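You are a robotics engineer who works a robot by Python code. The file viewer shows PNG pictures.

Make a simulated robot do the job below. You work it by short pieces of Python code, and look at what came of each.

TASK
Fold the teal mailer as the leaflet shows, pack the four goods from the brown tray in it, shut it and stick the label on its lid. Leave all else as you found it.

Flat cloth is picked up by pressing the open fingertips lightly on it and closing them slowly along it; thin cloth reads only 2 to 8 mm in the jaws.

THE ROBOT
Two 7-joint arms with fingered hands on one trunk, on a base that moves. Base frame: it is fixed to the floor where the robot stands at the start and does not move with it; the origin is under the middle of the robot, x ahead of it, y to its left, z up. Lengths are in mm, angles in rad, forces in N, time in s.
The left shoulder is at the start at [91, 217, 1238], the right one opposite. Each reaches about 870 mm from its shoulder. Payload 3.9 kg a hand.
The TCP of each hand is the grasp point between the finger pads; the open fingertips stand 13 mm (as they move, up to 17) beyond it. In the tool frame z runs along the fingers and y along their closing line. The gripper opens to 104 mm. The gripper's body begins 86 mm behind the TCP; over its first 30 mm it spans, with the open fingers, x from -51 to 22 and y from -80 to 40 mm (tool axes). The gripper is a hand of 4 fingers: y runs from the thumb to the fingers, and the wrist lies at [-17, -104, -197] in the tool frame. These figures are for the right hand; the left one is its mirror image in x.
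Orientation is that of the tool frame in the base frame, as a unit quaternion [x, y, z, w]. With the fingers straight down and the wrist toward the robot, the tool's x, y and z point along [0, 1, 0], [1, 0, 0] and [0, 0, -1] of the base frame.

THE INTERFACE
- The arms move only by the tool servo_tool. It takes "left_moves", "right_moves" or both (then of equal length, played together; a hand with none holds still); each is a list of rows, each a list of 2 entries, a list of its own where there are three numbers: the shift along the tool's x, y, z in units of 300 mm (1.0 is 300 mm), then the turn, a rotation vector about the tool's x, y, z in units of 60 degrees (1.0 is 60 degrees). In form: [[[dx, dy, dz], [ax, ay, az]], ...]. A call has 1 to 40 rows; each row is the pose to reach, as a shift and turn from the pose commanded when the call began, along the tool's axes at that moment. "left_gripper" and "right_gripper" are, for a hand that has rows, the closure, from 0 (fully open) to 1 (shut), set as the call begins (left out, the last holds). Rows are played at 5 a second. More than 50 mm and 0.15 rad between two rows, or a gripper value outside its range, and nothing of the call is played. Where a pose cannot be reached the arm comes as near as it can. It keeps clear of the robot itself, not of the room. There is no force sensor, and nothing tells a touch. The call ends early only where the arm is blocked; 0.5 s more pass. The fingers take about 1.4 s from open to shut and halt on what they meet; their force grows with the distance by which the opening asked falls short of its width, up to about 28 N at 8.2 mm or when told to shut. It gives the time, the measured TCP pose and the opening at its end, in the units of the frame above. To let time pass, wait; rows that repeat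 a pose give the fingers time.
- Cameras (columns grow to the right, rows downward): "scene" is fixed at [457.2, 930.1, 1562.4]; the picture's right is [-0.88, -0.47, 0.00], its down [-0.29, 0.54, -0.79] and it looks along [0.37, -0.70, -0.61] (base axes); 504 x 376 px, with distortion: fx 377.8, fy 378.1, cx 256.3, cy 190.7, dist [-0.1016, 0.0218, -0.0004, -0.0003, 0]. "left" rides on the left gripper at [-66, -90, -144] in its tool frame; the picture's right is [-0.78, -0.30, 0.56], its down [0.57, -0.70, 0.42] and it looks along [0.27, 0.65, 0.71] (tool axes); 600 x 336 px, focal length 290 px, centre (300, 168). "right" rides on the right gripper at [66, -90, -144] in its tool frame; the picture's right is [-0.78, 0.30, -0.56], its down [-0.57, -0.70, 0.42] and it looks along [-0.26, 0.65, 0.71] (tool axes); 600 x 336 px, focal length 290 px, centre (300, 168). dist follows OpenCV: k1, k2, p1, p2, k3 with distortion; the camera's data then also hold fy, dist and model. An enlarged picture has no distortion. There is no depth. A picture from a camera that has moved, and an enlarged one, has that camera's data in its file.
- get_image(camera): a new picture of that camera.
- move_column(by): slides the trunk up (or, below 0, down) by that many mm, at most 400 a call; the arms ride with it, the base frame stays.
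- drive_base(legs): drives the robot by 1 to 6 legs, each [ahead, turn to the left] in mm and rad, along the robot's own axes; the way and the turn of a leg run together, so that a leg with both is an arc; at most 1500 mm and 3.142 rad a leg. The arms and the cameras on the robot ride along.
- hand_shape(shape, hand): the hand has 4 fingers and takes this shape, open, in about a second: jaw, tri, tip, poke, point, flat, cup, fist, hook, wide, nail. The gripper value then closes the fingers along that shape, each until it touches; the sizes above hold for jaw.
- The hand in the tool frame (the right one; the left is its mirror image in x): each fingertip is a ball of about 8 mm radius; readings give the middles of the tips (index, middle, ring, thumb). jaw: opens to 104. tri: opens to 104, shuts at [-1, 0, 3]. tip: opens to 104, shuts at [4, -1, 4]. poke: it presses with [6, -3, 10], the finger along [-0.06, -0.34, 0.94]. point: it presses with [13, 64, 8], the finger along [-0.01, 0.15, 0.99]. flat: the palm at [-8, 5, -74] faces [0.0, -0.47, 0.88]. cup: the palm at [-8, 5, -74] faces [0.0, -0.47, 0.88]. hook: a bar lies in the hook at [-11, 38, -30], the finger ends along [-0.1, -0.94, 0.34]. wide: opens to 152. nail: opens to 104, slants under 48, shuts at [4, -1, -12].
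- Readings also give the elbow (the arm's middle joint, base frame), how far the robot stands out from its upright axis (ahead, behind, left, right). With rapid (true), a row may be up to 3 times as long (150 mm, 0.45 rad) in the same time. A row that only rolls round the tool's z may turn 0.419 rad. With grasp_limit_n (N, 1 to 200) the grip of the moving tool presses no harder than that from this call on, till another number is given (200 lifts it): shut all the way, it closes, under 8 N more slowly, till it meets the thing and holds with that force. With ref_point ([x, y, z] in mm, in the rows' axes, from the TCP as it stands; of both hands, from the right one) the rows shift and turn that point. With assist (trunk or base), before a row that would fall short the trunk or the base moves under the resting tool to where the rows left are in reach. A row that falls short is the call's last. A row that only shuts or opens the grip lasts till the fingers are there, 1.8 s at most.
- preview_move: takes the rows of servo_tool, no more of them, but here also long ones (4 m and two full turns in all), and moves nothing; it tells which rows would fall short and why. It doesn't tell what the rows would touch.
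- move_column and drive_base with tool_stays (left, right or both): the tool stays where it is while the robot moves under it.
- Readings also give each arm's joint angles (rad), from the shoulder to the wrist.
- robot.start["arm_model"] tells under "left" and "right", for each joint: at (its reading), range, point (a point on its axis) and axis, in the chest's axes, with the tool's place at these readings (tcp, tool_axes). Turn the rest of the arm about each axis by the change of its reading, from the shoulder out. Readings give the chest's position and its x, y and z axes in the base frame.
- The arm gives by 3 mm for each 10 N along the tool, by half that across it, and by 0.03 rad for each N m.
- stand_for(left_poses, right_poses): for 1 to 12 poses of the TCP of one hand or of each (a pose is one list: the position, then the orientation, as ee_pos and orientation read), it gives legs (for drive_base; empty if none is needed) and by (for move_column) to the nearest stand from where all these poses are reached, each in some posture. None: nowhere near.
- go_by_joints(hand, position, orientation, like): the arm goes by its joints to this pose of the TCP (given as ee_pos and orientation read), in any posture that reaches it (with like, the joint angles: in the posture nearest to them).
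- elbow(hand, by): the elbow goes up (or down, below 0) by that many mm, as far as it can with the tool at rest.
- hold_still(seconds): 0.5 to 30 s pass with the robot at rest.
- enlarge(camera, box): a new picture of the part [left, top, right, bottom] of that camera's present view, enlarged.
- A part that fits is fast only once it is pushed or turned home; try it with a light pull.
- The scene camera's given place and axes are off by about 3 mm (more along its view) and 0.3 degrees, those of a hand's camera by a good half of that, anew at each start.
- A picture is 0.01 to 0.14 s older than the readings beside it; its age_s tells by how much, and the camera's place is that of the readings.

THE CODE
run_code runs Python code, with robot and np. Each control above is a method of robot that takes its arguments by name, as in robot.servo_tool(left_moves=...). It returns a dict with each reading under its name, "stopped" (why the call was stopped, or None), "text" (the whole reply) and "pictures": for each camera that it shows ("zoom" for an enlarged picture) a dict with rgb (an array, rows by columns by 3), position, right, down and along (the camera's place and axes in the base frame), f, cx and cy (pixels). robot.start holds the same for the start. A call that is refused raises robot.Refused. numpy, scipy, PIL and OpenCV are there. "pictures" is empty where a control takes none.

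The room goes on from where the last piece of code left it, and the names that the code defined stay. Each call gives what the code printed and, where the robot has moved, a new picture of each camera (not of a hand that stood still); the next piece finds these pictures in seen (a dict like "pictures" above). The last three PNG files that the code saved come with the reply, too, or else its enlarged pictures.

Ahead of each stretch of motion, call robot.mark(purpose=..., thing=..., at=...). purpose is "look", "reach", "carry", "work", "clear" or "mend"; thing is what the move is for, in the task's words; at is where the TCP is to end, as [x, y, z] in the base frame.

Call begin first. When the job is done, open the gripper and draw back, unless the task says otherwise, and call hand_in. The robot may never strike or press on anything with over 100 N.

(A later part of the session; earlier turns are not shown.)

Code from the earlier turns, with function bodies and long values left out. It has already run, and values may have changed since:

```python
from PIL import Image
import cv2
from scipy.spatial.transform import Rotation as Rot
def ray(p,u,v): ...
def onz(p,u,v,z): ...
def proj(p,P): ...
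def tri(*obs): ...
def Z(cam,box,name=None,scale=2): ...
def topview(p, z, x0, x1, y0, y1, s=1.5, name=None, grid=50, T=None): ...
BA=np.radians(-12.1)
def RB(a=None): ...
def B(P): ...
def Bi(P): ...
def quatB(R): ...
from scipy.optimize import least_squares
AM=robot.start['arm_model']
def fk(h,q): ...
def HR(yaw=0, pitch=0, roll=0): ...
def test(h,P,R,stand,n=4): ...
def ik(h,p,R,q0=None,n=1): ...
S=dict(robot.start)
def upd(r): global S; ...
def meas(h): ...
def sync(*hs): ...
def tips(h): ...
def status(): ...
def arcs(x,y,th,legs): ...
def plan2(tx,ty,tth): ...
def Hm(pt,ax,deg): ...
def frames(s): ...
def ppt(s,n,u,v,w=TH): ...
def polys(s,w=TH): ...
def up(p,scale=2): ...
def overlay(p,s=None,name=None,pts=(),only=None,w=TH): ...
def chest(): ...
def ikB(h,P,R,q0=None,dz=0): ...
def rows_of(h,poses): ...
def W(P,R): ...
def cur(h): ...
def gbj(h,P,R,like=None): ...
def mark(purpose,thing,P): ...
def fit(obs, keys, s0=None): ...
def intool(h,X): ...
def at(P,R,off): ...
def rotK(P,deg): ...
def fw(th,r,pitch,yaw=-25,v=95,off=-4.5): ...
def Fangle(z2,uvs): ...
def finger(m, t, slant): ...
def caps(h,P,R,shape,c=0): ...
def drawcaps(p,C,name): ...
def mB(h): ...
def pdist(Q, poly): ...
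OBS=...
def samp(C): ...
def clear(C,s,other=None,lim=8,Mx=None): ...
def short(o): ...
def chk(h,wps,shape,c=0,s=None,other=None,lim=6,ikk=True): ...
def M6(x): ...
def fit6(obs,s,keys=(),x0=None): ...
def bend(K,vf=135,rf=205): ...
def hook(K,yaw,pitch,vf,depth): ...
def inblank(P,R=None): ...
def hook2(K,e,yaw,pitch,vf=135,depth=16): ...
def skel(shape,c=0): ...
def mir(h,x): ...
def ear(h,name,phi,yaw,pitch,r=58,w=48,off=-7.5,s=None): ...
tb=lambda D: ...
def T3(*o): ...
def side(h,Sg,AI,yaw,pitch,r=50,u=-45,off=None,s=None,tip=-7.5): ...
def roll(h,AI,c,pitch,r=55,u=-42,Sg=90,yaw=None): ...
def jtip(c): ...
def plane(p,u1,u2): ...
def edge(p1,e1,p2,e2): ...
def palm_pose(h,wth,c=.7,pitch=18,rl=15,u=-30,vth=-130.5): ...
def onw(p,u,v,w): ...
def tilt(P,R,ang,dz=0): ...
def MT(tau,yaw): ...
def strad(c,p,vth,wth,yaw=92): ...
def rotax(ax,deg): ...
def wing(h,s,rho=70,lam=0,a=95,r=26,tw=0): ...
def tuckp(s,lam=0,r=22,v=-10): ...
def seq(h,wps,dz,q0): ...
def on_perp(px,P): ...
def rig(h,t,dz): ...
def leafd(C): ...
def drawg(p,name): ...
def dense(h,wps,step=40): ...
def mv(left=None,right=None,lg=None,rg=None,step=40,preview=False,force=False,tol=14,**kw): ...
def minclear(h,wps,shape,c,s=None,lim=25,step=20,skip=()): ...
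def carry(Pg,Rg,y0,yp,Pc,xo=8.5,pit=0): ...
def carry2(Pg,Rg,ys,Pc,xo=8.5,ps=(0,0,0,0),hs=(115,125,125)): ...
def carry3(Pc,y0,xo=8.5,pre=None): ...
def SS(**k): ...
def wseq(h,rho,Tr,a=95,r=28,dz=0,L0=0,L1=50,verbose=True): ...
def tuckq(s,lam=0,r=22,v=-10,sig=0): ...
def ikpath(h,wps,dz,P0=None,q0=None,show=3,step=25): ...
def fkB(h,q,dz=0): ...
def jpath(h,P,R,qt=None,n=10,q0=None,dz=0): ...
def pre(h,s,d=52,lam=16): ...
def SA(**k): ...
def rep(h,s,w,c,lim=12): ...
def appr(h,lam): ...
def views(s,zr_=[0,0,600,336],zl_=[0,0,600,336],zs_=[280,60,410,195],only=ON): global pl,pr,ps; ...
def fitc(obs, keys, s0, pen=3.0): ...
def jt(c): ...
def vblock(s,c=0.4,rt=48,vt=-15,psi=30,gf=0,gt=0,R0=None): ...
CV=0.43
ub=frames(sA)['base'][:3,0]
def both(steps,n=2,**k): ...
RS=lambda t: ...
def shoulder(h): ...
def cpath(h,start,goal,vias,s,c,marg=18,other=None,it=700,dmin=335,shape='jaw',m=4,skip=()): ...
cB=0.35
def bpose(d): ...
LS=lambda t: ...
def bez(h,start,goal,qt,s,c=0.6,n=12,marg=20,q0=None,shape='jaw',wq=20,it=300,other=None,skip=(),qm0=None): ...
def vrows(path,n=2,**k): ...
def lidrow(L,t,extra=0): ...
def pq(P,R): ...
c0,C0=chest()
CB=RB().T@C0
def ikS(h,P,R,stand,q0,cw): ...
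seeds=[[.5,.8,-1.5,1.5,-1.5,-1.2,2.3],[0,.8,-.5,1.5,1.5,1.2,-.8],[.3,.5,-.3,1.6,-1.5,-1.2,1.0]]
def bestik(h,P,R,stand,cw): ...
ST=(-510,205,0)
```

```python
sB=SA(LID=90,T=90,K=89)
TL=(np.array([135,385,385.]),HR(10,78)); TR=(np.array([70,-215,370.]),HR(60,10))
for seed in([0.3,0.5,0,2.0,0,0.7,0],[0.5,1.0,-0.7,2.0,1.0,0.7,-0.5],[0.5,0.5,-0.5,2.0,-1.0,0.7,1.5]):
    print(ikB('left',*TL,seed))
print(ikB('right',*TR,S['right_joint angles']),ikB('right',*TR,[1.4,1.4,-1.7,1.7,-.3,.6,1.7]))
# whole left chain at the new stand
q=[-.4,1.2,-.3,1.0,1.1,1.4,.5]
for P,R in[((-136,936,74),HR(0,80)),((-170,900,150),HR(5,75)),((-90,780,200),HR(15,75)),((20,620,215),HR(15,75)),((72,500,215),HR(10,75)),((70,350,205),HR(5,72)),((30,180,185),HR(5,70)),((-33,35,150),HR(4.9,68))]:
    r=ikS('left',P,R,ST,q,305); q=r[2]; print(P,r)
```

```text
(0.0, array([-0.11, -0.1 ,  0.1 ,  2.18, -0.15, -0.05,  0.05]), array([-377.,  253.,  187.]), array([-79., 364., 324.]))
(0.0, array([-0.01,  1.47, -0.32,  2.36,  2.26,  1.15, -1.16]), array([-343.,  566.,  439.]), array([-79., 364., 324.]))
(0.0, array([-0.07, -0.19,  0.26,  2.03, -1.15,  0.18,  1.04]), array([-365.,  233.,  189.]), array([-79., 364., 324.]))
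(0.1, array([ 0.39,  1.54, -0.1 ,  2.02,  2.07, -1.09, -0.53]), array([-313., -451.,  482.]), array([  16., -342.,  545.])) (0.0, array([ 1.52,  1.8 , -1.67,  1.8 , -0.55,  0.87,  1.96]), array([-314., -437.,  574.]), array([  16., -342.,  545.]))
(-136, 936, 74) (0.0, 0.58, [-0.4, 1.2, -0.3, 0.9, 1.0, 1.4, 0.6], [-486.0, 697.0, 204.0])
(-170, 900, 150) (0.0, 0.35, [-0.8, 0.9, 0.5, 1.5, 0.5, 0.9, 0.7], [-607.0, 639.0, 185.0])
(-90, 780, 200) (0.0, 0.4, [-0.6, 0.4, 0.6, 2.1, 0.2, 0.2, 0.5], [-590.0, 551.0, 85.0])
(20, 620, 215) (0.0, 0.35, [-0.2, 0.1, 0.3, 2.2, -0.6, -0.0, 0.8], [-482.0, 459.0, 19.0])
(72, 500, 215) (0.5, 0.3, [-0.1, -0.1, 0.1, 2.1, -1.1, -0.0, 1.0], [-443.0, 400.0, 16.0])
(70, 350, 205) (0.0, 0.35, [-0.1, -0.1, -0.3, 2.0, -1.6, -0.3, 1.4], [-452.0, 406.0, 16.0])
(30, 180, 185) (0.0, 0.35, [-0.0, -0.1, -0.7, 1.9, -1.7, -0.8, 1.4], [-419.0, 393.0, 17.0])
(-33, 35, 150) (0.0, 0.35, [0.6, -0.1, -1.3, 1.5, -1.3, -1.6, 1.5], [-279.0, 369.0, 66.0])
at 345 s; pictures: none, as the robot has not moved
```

```python
for qt in([0.3,0.6,-0.2,1.9,-0.9,0.7,1.4],[0.4,0.7,-0.2,1.7,-1.0,0.8,1.5],[0.2,0.7,0.0,1.8,-0.7,0.8,1.3],[0.5,0.7,-0.3,1.5,-1.2,0.9,1.6],[0.2,0.5,-0.1,1.7,-0.9,0.8,1.4]):
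    P,R=fkB('left',qt); c,C=chest(); print(qt,P.round(),'after',(P+[-63,148,-171]).round(),'z',R[:,2].round(2),'y',R[:,1].round(2),'elb',Bi(fk('left',np.array(qt))[2][3]@C.T+c).round())
for qt in([0.9,1.3,-1.3,1.9,0.0,-0.7,1.4],[1.2,1.3,-1.4,1.8,0.3,-0.6,1.3],[1.3,1.2,-1.4,1.6,0.4,-0.8,1.3]):
    P,R=fkB('right',qt); print(qt,P.round(),'after',(P+[-63,148,-171]).round(),'z',R[:,2].round(2),'y',R[:,1].round(2))
print(S['right_joint angles'])
for yaw,pit in((20,0),(40,10),(60,15),(75,30),(90,20)):
    print(yaw,pit,ikS('right',(55,40,92),HR(yaw,pit),ST,S['right_joint angles'],305),ikS('right',(55,-30,190),HR(yaw,pit),ST,S['right_joint angles'],305))
```

```text
[0.3, 0.6, -0.2, 1.9, -0.9, 0.7, 1.4] [ 88.  98. 458.] after [ 25. 246. 287.] z [ 0.57 -0.77 -0.28] y [-0.22 -0.48  0.85] elb [-256.  430.  255.]
[0.4, 0.7, -0.2, 1.7, -1.0, 0.8, 1.5] [144. 135. 412.] after [ 81. 283. 241.] z [ 0.58 -0.66 -0.47] y [-0.12 -0.64  0.76] elb [-232.  449.  284.]
[0.2, 0.7, 0.0, 1.8, -0.7, 0.8, 1.3] [120. 223. 459.] after [ 57. 371. 288.] z [ 0.67 -0.7  -0.25] y [-0.16 -0.46  0.87] elb [-286.  461.  266.]
[0.5, 0.7, -0.3, 1.5, -1.2, 0.9, 1.6] [179. 135. 323.] after [116. 283. 152.] z [ 0.5  -0.52 -0.69] y [-0.  -0.8  0.6] elb [-208.  442.  296.]
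[0.2, 0.5, -0.1, 1.7, -0.9, 0.8, 1.4] [137. 163. 375.] after [ 74. 311. 204.] z [ 0.59 -0.73 -0.34] y [ 0.   -0.42  0.91] elb [-283.  411.  232.]
[0.9, 1.3, -1.3, 1.9, 0.0, -0.7, 1.4] [ 219. -186.  237.] after [156. -38.  66.] z [ 0.48 -0.14 -0.87] y [0.86 0.25 0.43]
[1.2, 1.3, -1.4, 1.8, 0.3, -0.6, 1.3] [ 275. -178.  327.] after [212. -30. 156.] z [ 0.5  -0.07 -0.87] y [0.85 0.24 0.47]
[1.3, 1.2, -1.4, 1.6, 0.4, -0.8, 1.3] [ 326. -237.  368.] after [263. -89. 197.] z [ 0.48 -0.21 -0.85] y [0.87 0.   0.49]
[0.759, 0.782, -1.337, 2.274, 0.38, -1.407, 1.304]
20 0 (0.0, 0.35, [0.6, 1.0, -0.6, 2.2, 0.9, -1.3, 0.7], [-285.0, -244.0, 198.0]) (0.0, 0.36, [0.7, 1.3, -0.4, 2.2, 1.2, -1.3, 0.5], [-306.0, -278.0, 270.0])
40 10 (0.0, 0.35, [0.4, 1.1, -0.4, 2.2, 1.1, -1.0, 0.2], [-320.0, -257.0, 186.0]) (0.0, 0.39, [0.5, 1.3, -0.2, 2.1, 1.5, -1.1, 0.1], [-337.0, -289.0, 261.0])
60 15 (0.0, 0.48, [0.6, 1.3, -0.6, 2.0, 1.7, -0.8, -0.4], [-311.0, -277.0, 253.0]) (0.0, 0.57, [0.6, 1.4, -0.3, 1.9, 2.0, -1.0, -0.5], [-331.0, -290.0, 288.0])
75 30 (0.0, 0.86, [1.1, 1.4, -1.5, 1.7, -0.0, 0.8, 1.2], [-283.0, -270.0, 321.0]) (0.0, 0.94, [1.1, 1.6, -1.4, 1.6, -0.1, 1.0, 1.4], [-315.0, -282.0, 355.0])
90 20 (0.0, 0.53, [0.9, 1.2, -0.8, 1.6, 2.3, -1.1, -1.2], [-255.0, -249.0, 275.0]) (0.0, 0.49, [0.9, 1.3, -0.6, 1.5, 2.4, -1.4, -1.1], [-270.0, -262.0, 296.0])
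at 345 s; pictures: none, as the robot has not moved
```

```python
sync()
Pc,Rc_=cur('left'); Lup=(Pc+ub*16+[0,4,12],Rc_); Lup2=(Pc+ub*24+[0,15,70],Rc_)
qa=ikB('left',*Lup2,S['left_joint angles'])[1]; qt=np.array([0.15,0.65,0.05,1.7,-0.65,0.85,1.25])
Pa,Ra=fkB('left',qa)
Lw=[Lup,Lup2]+[fkB('left',qa*(1-t)+qt*t) for t in np.linspace(0,1,6)[1:]]
TR=(np.array([120,-185,370.]),HR(25,0))
Rw=[(cur('right')[0]+[5,-15,50],cur('right')[1]),TR]
print([w[0].round().tolist() for w in Lw]); print(minclear('left',Lw,'jaw',cB,sB,lim=20,step=10),minclear('right',Rw,'jaw',CV,sB,lim=20))
if mv(left=Lw,right=Rw,preview=True):
    mark('clear','teal mailer',Lw[-1][0])
    mv(left=Lw,right=Rw); status(); print(S['stands out'])
    ps=Z('scene',[290,110,400,195],'/tmp/b.png',scale=2); overlay(ps,sB,'/tmp/a.png',only=('F','K','LID','SL','SR'),w=0)
```

```text
[[118.0, 92.0, 72.0], [126.0, 104.0, 130.0], [132.0, 98.0, 189.0], [141.0, 114.0, 252.0], [147.0, 151.0, 314.0], [147.0, 205.0, 372.0], [138.0, 269.0, 426.0]]
{'K': (3.0, 't1', [108.0, 89.0, 64.0]), 'LID': (3.0, 't1', [108.0, 89.0, 64.0])} {}
15 rows every row is in reach
t 349.3 stopped None base [261.1, -110.6, -0.226] chest [-447.06   57.36  482.1 ]
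left wide w 71.0 tcp [136.08 268.8  425.3 ] meas-cmd [-1.53 -0.09 -0.32] [-0.28  0.06 -0.18] q [ 0.19  0.45  0.2   1.67 -0.92  0.99  1.39] elb [-287.  405.  233.]
   tips [[128.3, 242.3, 458.3], [142.8, 255.7, 466.9], [156.0, 271.8, 474.2], [141.9, 283.8, 384.6]]
right jaw w 59.1 tcp [ 119.09 -185.76  368.4 ] meas-cmd [-0.91 -0.76 -1.6 ] [-0.1   0.05  0.17] q [ 0.84  1.48 -0.62  2.12  1.43 -1.11  0.45] elb [-258. -436.  500.]
   tips [[148.7, -160.6, 363.8], [157.5, -180.2, 364.4], [167.1, -199.7, 368.9], [85.0, -202.0, 364.9]]
[646.0, 240.0, 458.0, 558.0]
at 349 s; pictures: scene, right, left, b.png, a.png
```

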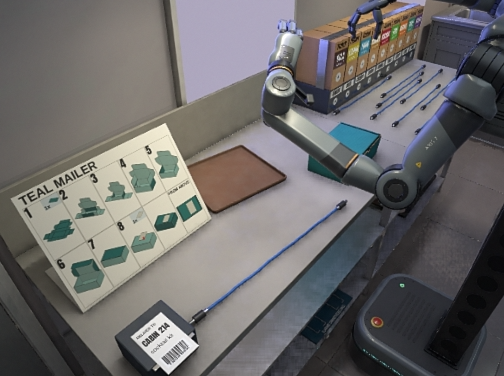

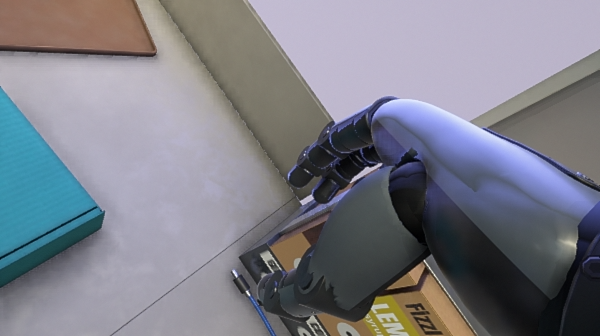

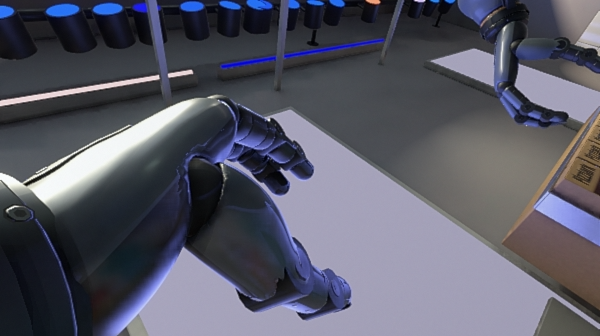

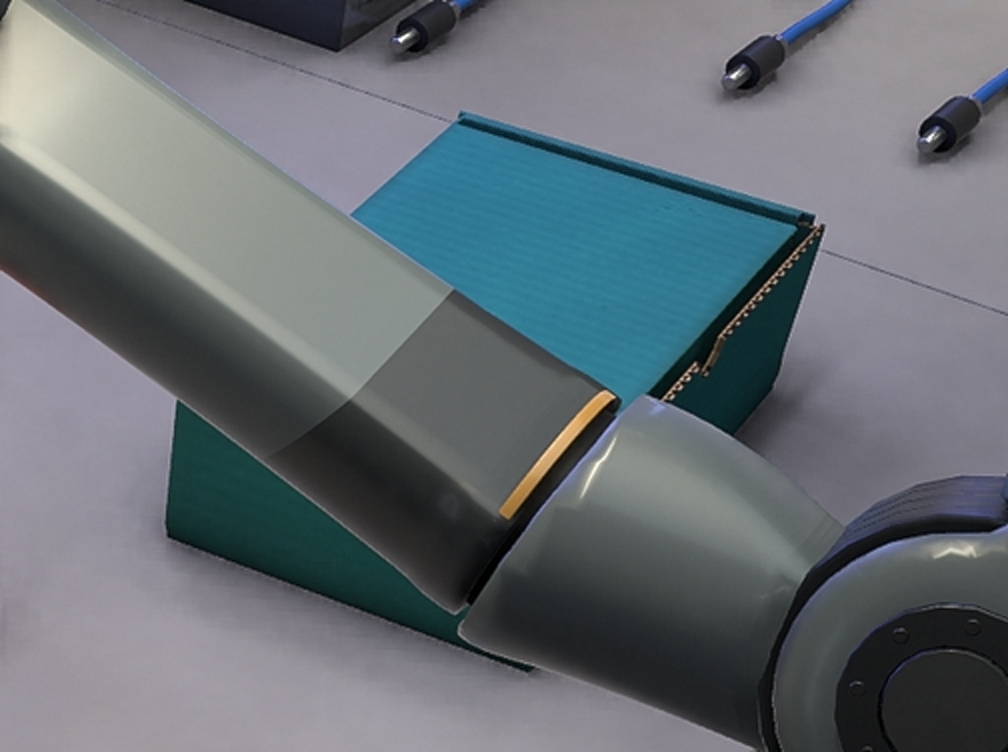

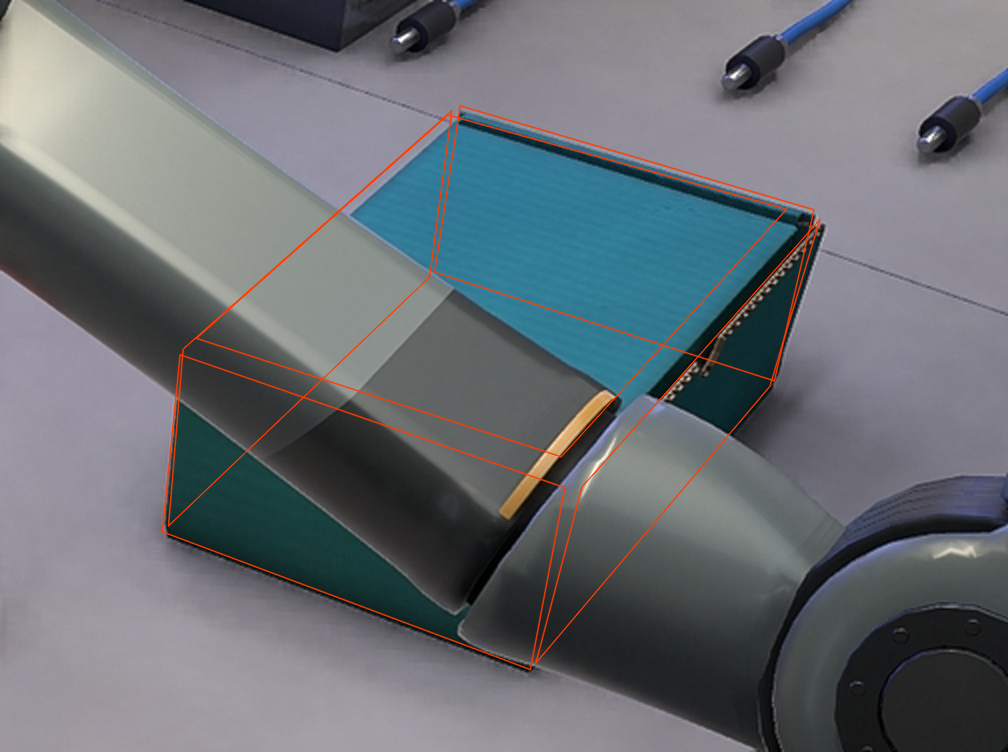

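```python
def sim(legs):
    p=Bi([*S['robot x, y, heading'][:2],0])[:2]; h=S['robot x, y, heading'][2]-BA if abs(BA)<1 else S['robot x, y, heading'][2]-np.radians(BA); o=[]
    for a,t in legs:
        for k in range(50): p=p+a/50*np.array([np.cos(h+t/100),np.sin(h+t/100)]); h+=t/50
        o.append((p.round().tolist(),round(np.degrees(h),1)))
    return o
legs=[[-212,0],[0,1.1],[95,0],[135,-1.085]]
o=sim(legs); print(BA,o)
assert abs(o[-1][0][0]+510)<15 and abs(o[-1][0][1]-205)<15
mark('reach','label',(-136,936,74))
r=upd(robot.drive_base(legs=legs)); sync(); print(r['stopped']); status()
```

```text
-0.21118483949131386 [([-659.0, 60.0], np.float64(-0.8)), ([-659.0, 60.0], np.float64(62.2)), ([-615.0, 144.0], np.float64(62.2)), ([-505.0, 210.0], np.float64(0.0))]
None
t 357.6 stopped None base [236.3, 52.2, -0.213] chest [-505.66  209.56  480.8 ]
left wide w 71.0 tcp [ 75.34 429.02 425.5 ] meas-cmd [0. 0. 0.] [0. 0. 0.] q [ 0.19  0.45  0.2   1.67 -0.92  0.99  1.39] elb [-349.  560.  236.]
   tips [[67.9, 402.3, 458.4], [82.2, 415.9, 467.1], [95.1, 432.3, 474.5], [81.0, 444.2, 384.9]]
right jaw w 59.1 tcp [ 64.49 -25.55 368.9 ] meas-cmd [0. 0. 0.] [0. 0. 0.] q [ 0.84  1.48 -0.62  2.12  1.43 -1.11  0.44] elb [-310. -280.  502.]
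   tips [[93.8, 0.0, 364.3], [102.8, -19.5, 364.8], [112.6, -38.8, 369.3], [30.6, -42.2, 365.4]]
at 358 s; pictures: scene, right, left
```

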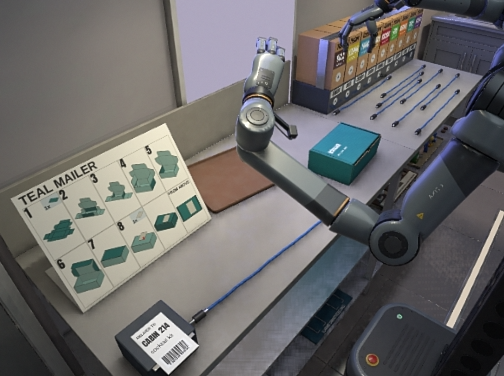

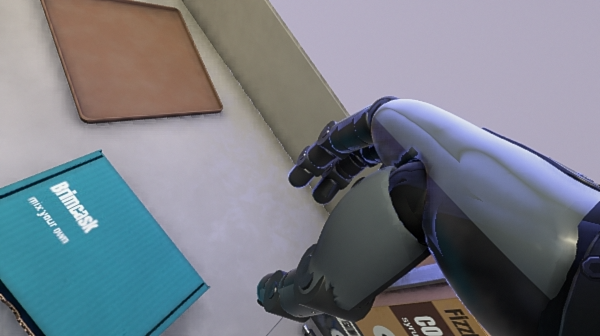

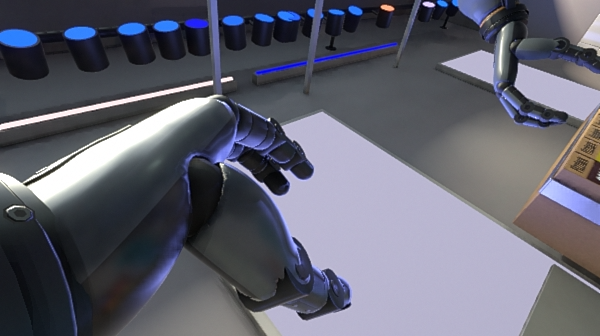

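```python
upd(robot.move_column(by=-175)); sync(); status()
OBS['trunk']=([(-620,62),(-420,62),(-420,362),(-620,362)],-800,350)
OBS['disp']=([(-116,878),(-8,878),(-8,996),(-116,996)],0,73); OBS['bar']=([(-123,885),(-114,885),(-114,986),(-123,986)],66,71)
Rl=HR(0,88); Pl=np.array([-137.,933.5,74]); Ppre=Pl+[-38,0,1]
for seed in([-.4,1.2,-.3,1.0,1.1,1.4,.5],[-0.2,0.7,0.3,1.0,0,1.2,0.9],S['left_joint angles']): print(ikB('left',Ppre,Rl,seed))
qg=ikB('left',Ppre,Rl,[-0.2,0.7,0.3,1.0,0,1.2,0.9])[1]
Lw,_=jpath('left',Ppre,Rl,qg,n=10); print([w[0].round().tolist() for w in Lw])
print(minclear('left',Lw,'jaw',.7,sB,lim=50,step=15),min(leafd(caps('left',*w,'jaw',.7))[0] for w in Lw))
mv(left=Lw+[(Pl,Rl)],preview=True)
pr=Z('right',[0,100,330,336],None,scale=2); overlay(pr,sB,'/tmp/a.png',only=('F','K','LID','SL','SR'),w=0);
```

```text
t 360.3 stopped None base [236.3, 52.2, -0.213] chest [-505.82  211.26  308.8 ]
left wide w 71.0 tcp [ 74.03 430.38 252.4 ] meas-cmd [0. 0. 0.] [0. 0. 0.] q [ 0.18  0.45  0.2   1.67 -0.92  0.99  1.38] elb [-350.  561.   60.]
   tips [[66.6, 403.6, 285.3], [80.8, 417.3, 294.0], [93.7, 433.7, 301.4], [79.7, 445.6, 211.8]]
right jaw w 59.1 tcp [ 63.89 -24.66 193.  ] meas-cmd [0. 0. 0.] [0. 0. 0.] q [ 0.84  1.48 -0.63  2.13  1.42 -1.1   0.45] elb [-310. -279.  326.]
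   tips [[93.2, 0.9, 188.4], [102.2, -18.6, 188.9], [112.0, -38.0, 193.4], [30.0, -41.4, 189.5]]
(0.0, array([-0.39,  1.15, -0.33,  0.89,  1.05,  1.6 ,  0.57]), array([-491.,  693.,  188.]), array([-375.,  950.,  -23.]))
(0.0, array([-0.24,  0.77,  0.44,  0.72,  0.15,  1.47,  0.88]), array([-475.,  645.,  112.]), array([-375.,  950.,  -23.]))
(0.0, array([-0.14,  0.7 ,  0.7 ,  0.65, -0.16,  1.5 ,  0.98]), array([-453.,  635.,   99.]), array([-375.,  950.,  -23.]))
[[76.0, 475.0, 221.0], [73.0, 523.0, 192.0], [64.0, 574.0, 165.0], [49.0, 626.0, 141.0], [28.0, 680.0, 120.0], [-0.0, 734.0, 102.0], [-35.0, 787.0, 88.0], [-75.0, 839.0, 79.0], [-122.0, 888.0, 74.0], [-175.0, 934.0, 75.0]]
{'hoseL': (38.7, 'wrist2', [56.0, 600.0, 153.0]), 'table': (-23.4, 'wrist2', [-0.0, 734.0, 102.0]), 'disp': (-8.5, 't2', [-113.0, 879.0, 75.0]), 'bar': (7.7, 't2', [-122.0, 888.0, 74.0])} 135
21 rows every row is in reach
at 360 s; pictures: scene, right, left, a.png
```

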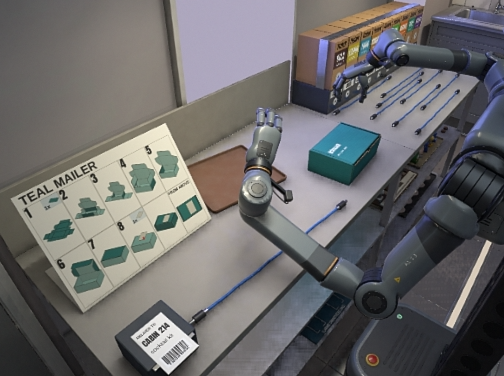

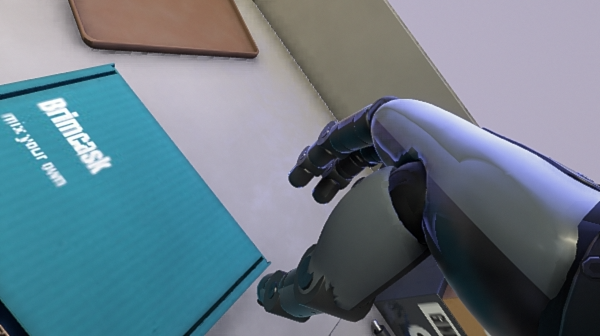

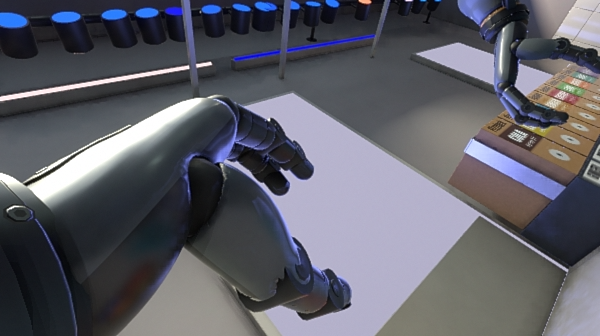

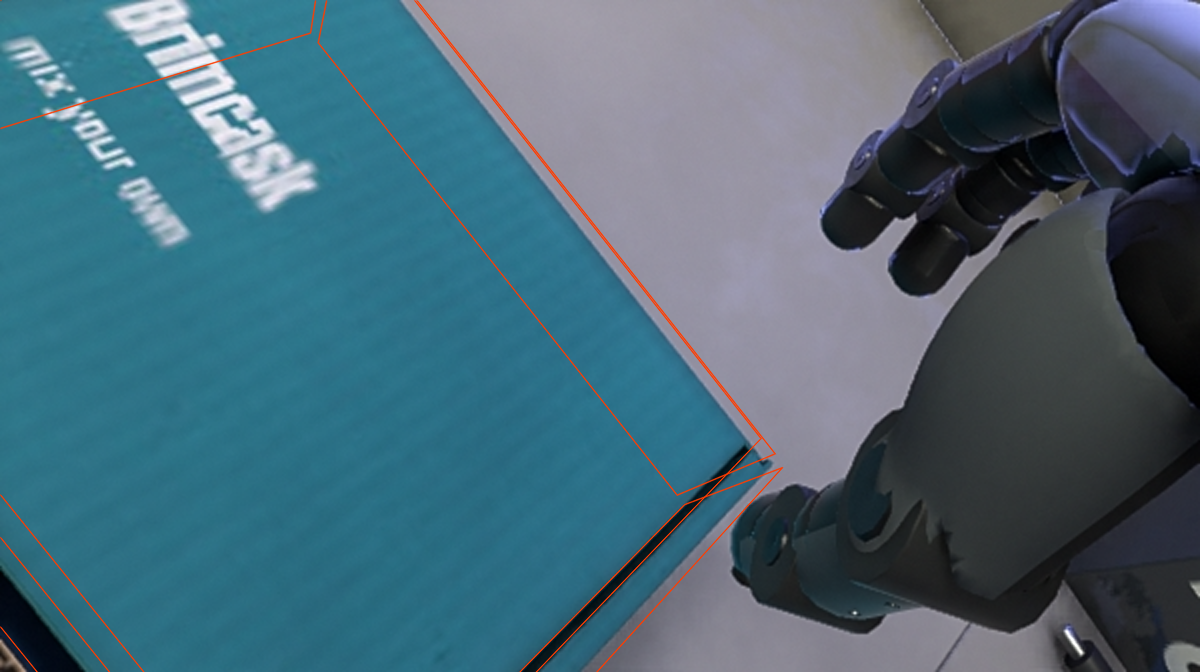

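```python
print(OBS['table'])
Ppre2=Pl+[-55,-8,6]
q0=np.array(S['left_joint angles']); qg=ikB('left',Ppre2,Rl,[-0.2,0.7,0.4,0.9,0.1,1.3,0.9])[1]
Lw=bez('left',cur('left'),(Ppre2,Rl),qg,sB,c=.7,n=10,marg=35,it=260,wq=10,qm0=(q0+qg)/2+[-.2,.2,0,.5,0,0,0])
Lw+=[(Ppre,Rl)]
print(minclear('left',Lw,'jaw',.7,sB,lim=50,step=12),min(leafd(caps('left',*w,'jaw',.7))[0] for w in Lw))
mv(left=Lw+[(Pl,Rl)],preview=True)
```

```text
([(-163, -2000), (440, -2000), (440, 1000), (-163, 1000)], -22, 0)
left cost 593 ik 0.0 qm [-0.37  0.54  0.63  1.52 -0.24  1.52  1.27] [[47, 488, 228], [17, 544, 208], [-13, 597, 192], [-42, 648, 177], [-70, 697, 164], [-97, 745, 150], [-122, 791, 136], [-145, 837, 119], [-169, 882, 101], [-192, 926, 80]]
{'table': (34.3, 'wrist2', [-59.0, 677.0, 169.0]), 'disp': (36.0, 't2', [-159.0, 864.0, 108.0]), 'bar': (32.9, 't2', [-164.0, 873.0, 105.0])} 196
22 rows every row is in reach
at 360 s; pictures: scene
```

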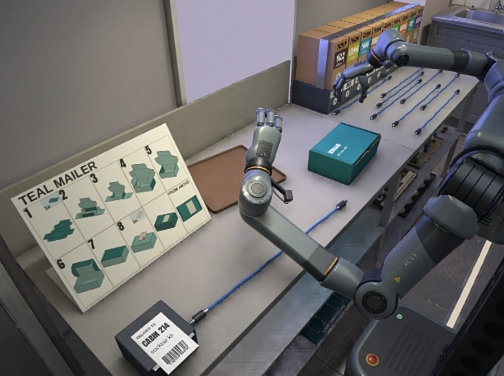

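```python
mark('reach','label',Pl)
mv(left=Lw,lg=0.79); status()
LB=np.array([[-35.3,974.4,74],[-35.4,898.6,74],[-148.5,898.4,74],[-148.5,974.7,74]])
def drawL(p,name,L=None,pts=()):
    im=np.ascontiguousarray(p['rgb'].copy()); uv=proj(p,B(LB if L is None else L))
    cv2.polylines(im,[(uv*16).astype(np.int32)],True,(255,0,0),1,cv2.LINE_AA,4)
    for X in pts:
        u_=proj(p,B(X))[0]; d=(B(X)-p['position'])@p['along']; cv2.circle(im,tuple(int(a) for a in u_),int(8*p['f']/d),(255,255,0),1,cv2.LINE_AA)
    Image.fromarray(im).save(name)
pl=Z('left',[200,60,520,300],None,scale=2); drawL(pl,'/tmp/a.png')
zb=Z('scene',[105,290,230,376],None,scale=2); drawL(zb,'/tmp/b.png',pts=tips('left'))
```

```text
t 365.0 stopped None base [236.3, 52.2, -0.213] chest [-506.71  211.58  306.5 ]
left wide w 31.8 tcp [-172.44  932.68   71.7 ] meas-cmd [ 2.56 -0.82 -3.3 ] [-0.04  0.01 -0.12] q [-0.09  0.68  0.82  0.61 -0.3   1.53  1.02] elb [-438.  633.   94.]
   tips [[-168.0, 923.8, 94.2], [-167.0, 944.0, 95.3], [-171.8, 965.0, 94.9], [-170.4, 932.3, 46.7]]
right jaw w 59.1 tcp [ 63.77 -24.58 192.5 ] meas-cmd [-0.12  0.08 -0.5 ] [0. 0. 0.] q [ 0.84  1.48 -0.62  2.12  1.43 -1.11  0.44] elb [-312. -279.  328.]
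   tips [[93.0, 1.0, 187.9], [102.1, -18.5, 188.4], [111.9, -37.9, 192.9], [29.8, -41.3, 189.0]]
at 365 s; pictures: scene, left, a.png, b.png
```

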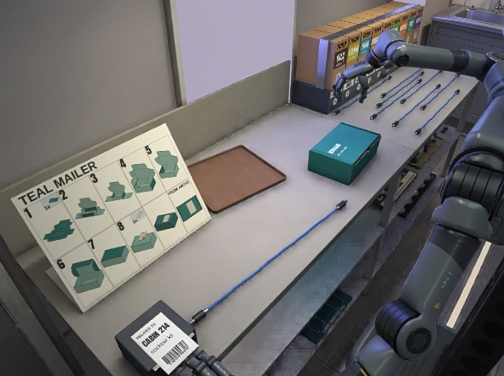

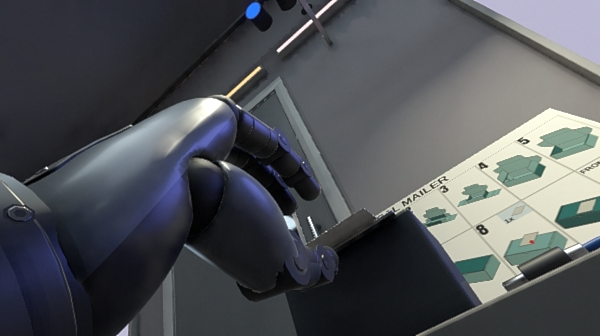

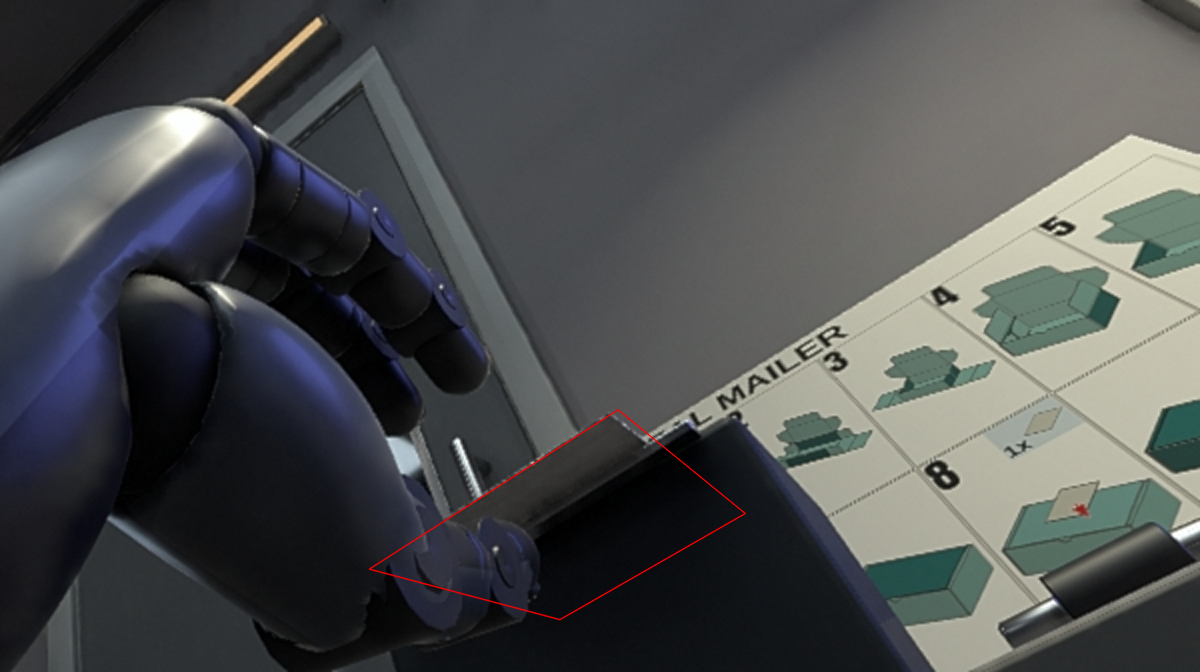

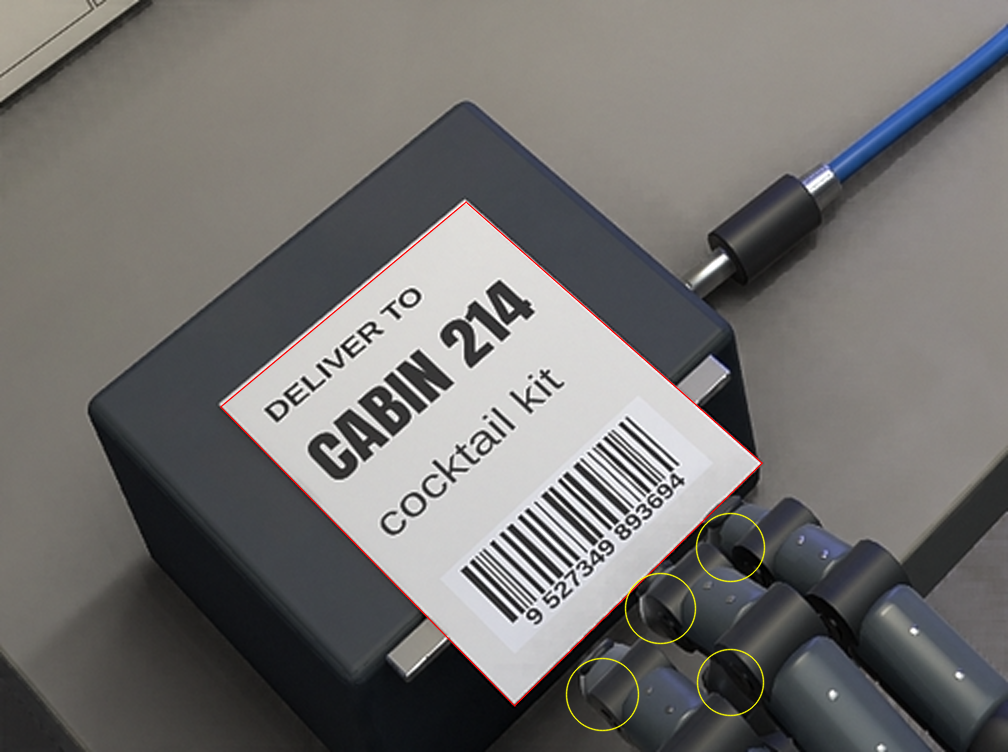

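```python
Xc=T3((pl,(615),411),(zb,760,463)); Xb=T3((pl,690,422),(zb,729,369))
sync('left')
Pl=np.array([Xc[0]+11.0,Xc[1]+36,Xc[2]+0.3]); print(Pl)
mv(left=[(Pl+[-12,0,0],Rl,2),(Pl,Rl,2)]); print(mB('left')[0],tips('left').round(1).tolist())
pl=Z('left',[220,120,440,300],None,scale=2); drawL(pl,'/tmp/a.png')
zb=Z('scene',[125,310,215,376],None,scale=2); drawL(zb,'/tmp/b.png',pts=tips('left'))
```

```text
[-148.3  899.    74.2] blank [-110.2  887.    74.2] [0.2, 0.2]
[-123.7  887.5   73.2] blank [-85.9 874.9  73.2] [1.1, 1.1]
[-137.34  934.98   74.45]
[-136.99  935.26   75.2 ] [[-132.5, 926.4, 97.7], [-131.5, 946.6, 98.8], [-136.4, 967.6, 98.3], [-135.0, 934.8, 50.2]]
at 366 s; pictures: scene, left, a.png, b.png
```

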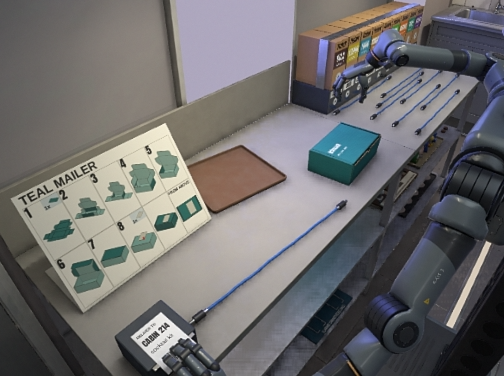

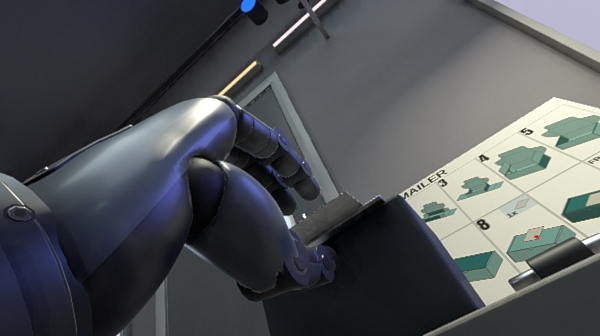

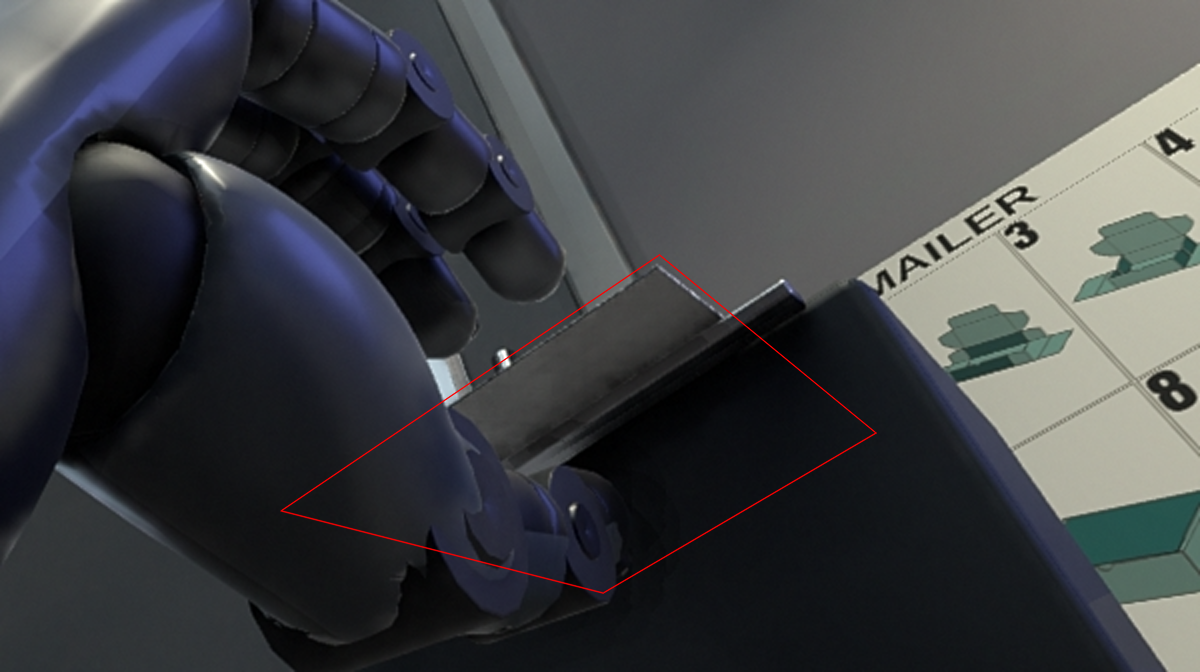

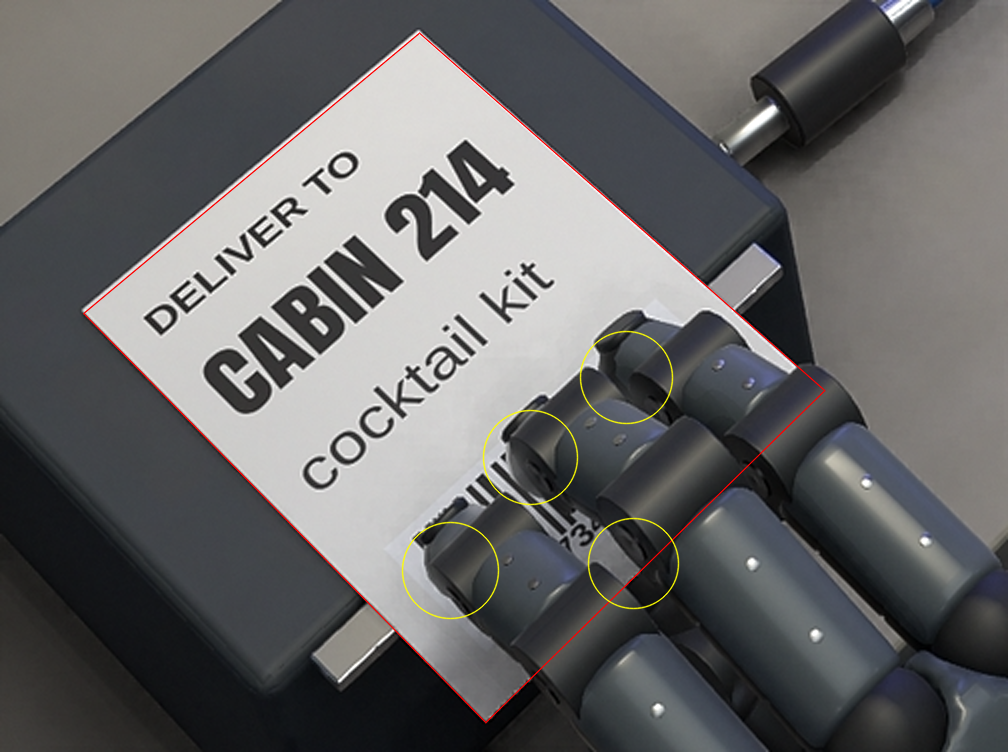

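```python
Pl=cur('left')[0]
mv(left=[(Pl,Rl,1)],lg=1.0,grasp_limit_n=200); status()
pl=Z('left',[220,120,440,300],None,scale=2); drawL(pl,'/tmp/a.png')
zb=Z('scene',[125,310,215,376],None,scale=2); drawL(zb,'/tmp/b.png')
```

```text
t 367.9 stopped None base [236.3, 52.2, -0.213] chest [-505.88  211.05  305.3 ]
left wide w 0.2 tcp [-137.54  935.45   75.4 ] meas-cmd [-0.2   0.48  0.95] [ 0.02 -0.04 -0.19] q [-0.01  0.71  0.78  0.54 -0.31  1.51  0.99] elb [-414.  637.  103.]
   tips [[-133.7, 928.0, 80.3], [-133.7, 946.6, 80.3], [-135.8, 965.5, 78.6], [-134.9, 935.1, 66.6]]
right jaw w 59.1 tcp [ 64.25 -25.4  194.1 ] meas-cmd [ 0.36 -0.74  1.1 ] [0. 0. 0.] q [ 0.84  1.48 -0.62  2.12  1.43 -1.11  0.44] elb [-312. -279.  328.]
   tips [[93.5, 0.2, 189.5], [102.5, -19.4, 190.0], [112.4, -38.7, 194.5], [30.3, -42.1, 190.6]]
at 368 s; pictures: scene, left, a.png, b.png
```

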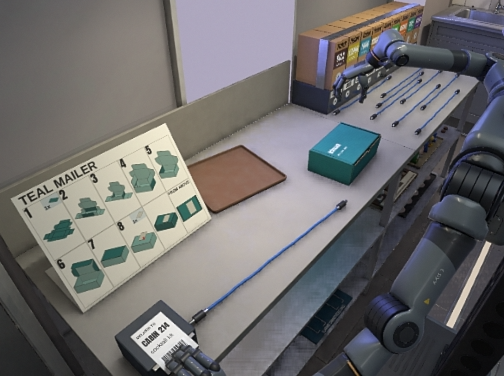

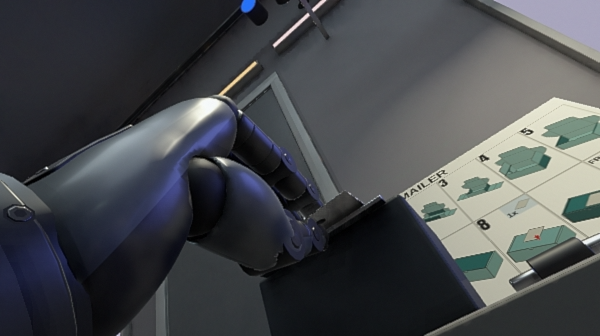

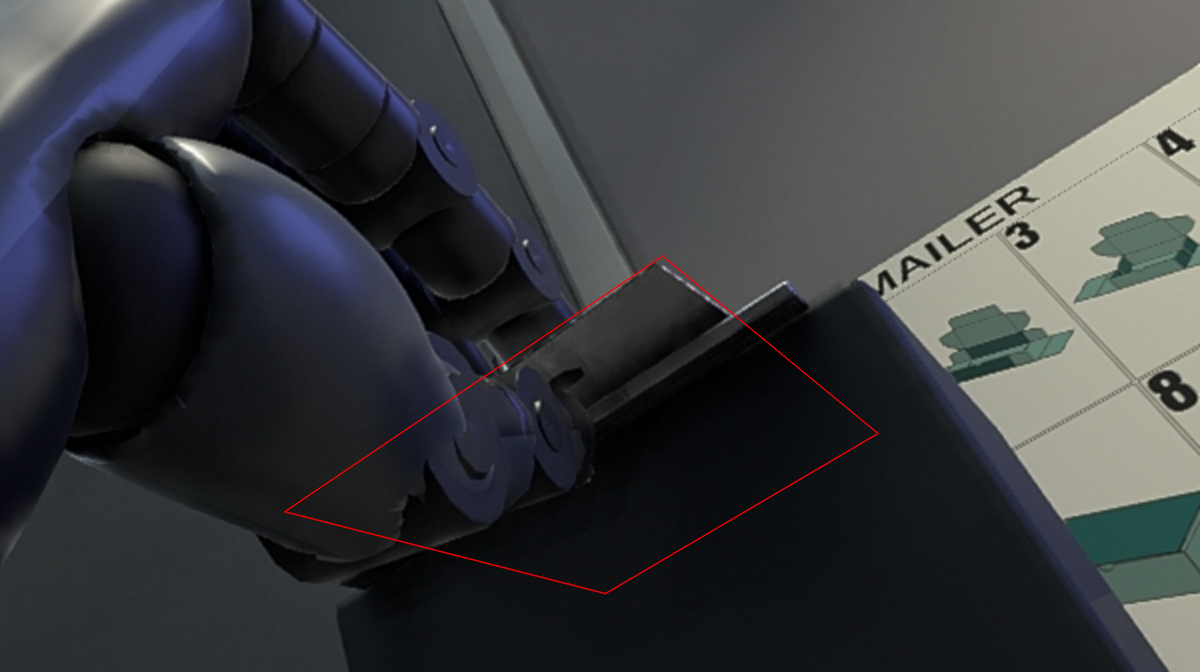

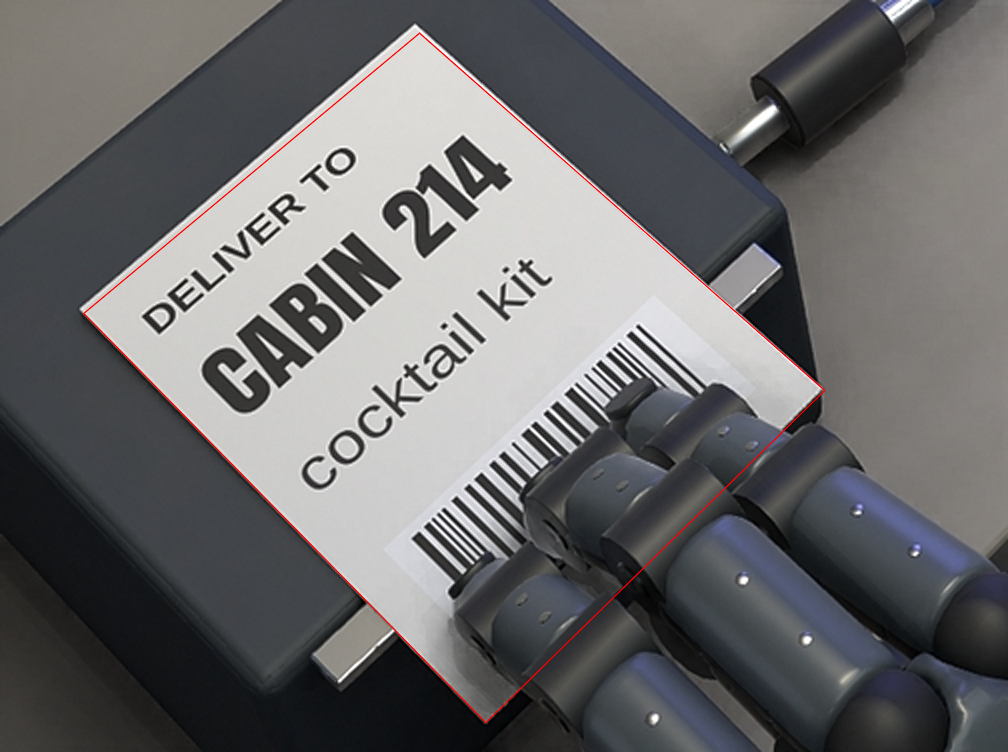

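```python
mark('carry','label',(-33,35,108))
mv(left=[(Pl+[0,0,8],Rl,2),(Pl+[-3,0,30],Rl,3)]); status()
LB2=LB+mB('left')[0]-np.array([-137.5,935.4,75.4])
pl=Z('left',[220,120,440,300],None,scale=2); drawL(pl,'/tmp/a.png',LB2)
zb=Z('scene',[115,295,215,376],None,scale=2); drawL(zb,'/tmp/b.png',LB2)
```

```text
t 369.4 stopped None base [236.3, 52.2, -0.213] chest [-505.8   211.17  305.  ]
left wide w 0.2 tcp [-140.81  935.88  105.4 ] meas-cmd [-0.47  0.9   0.95] [-0.11  0.06 -0.19] q [-0.06  0.66  0.85  0.73 -0.36  1.41  1.07] elb [-435.  629.   91.]
   tips [[-136.2, 929.4, 109.0], [-137.8, 946.7, 108.0], [-139.9, 965.1, 106.6], [-139.6, 935.7, 97.9]]
right jaw w 59.1 tcp [ 64.25 -25.4  194.1 ] meas-cmd [ 0.36 -0.74  1.1 ] [0. 0. 0.] q [ 0.84  1.48 -0.62  2.12  1.43 -1.11  0.44] elb [-312. -279.  328.]
   tips [[93.5, 0.2, 189.5], [102.5, -19.4, 190.0], [112.4, -38.7, 194.5], [30.3, -42.1, 190.6]]
at 369 s; pictures: scene, left, a.png, b.png
```

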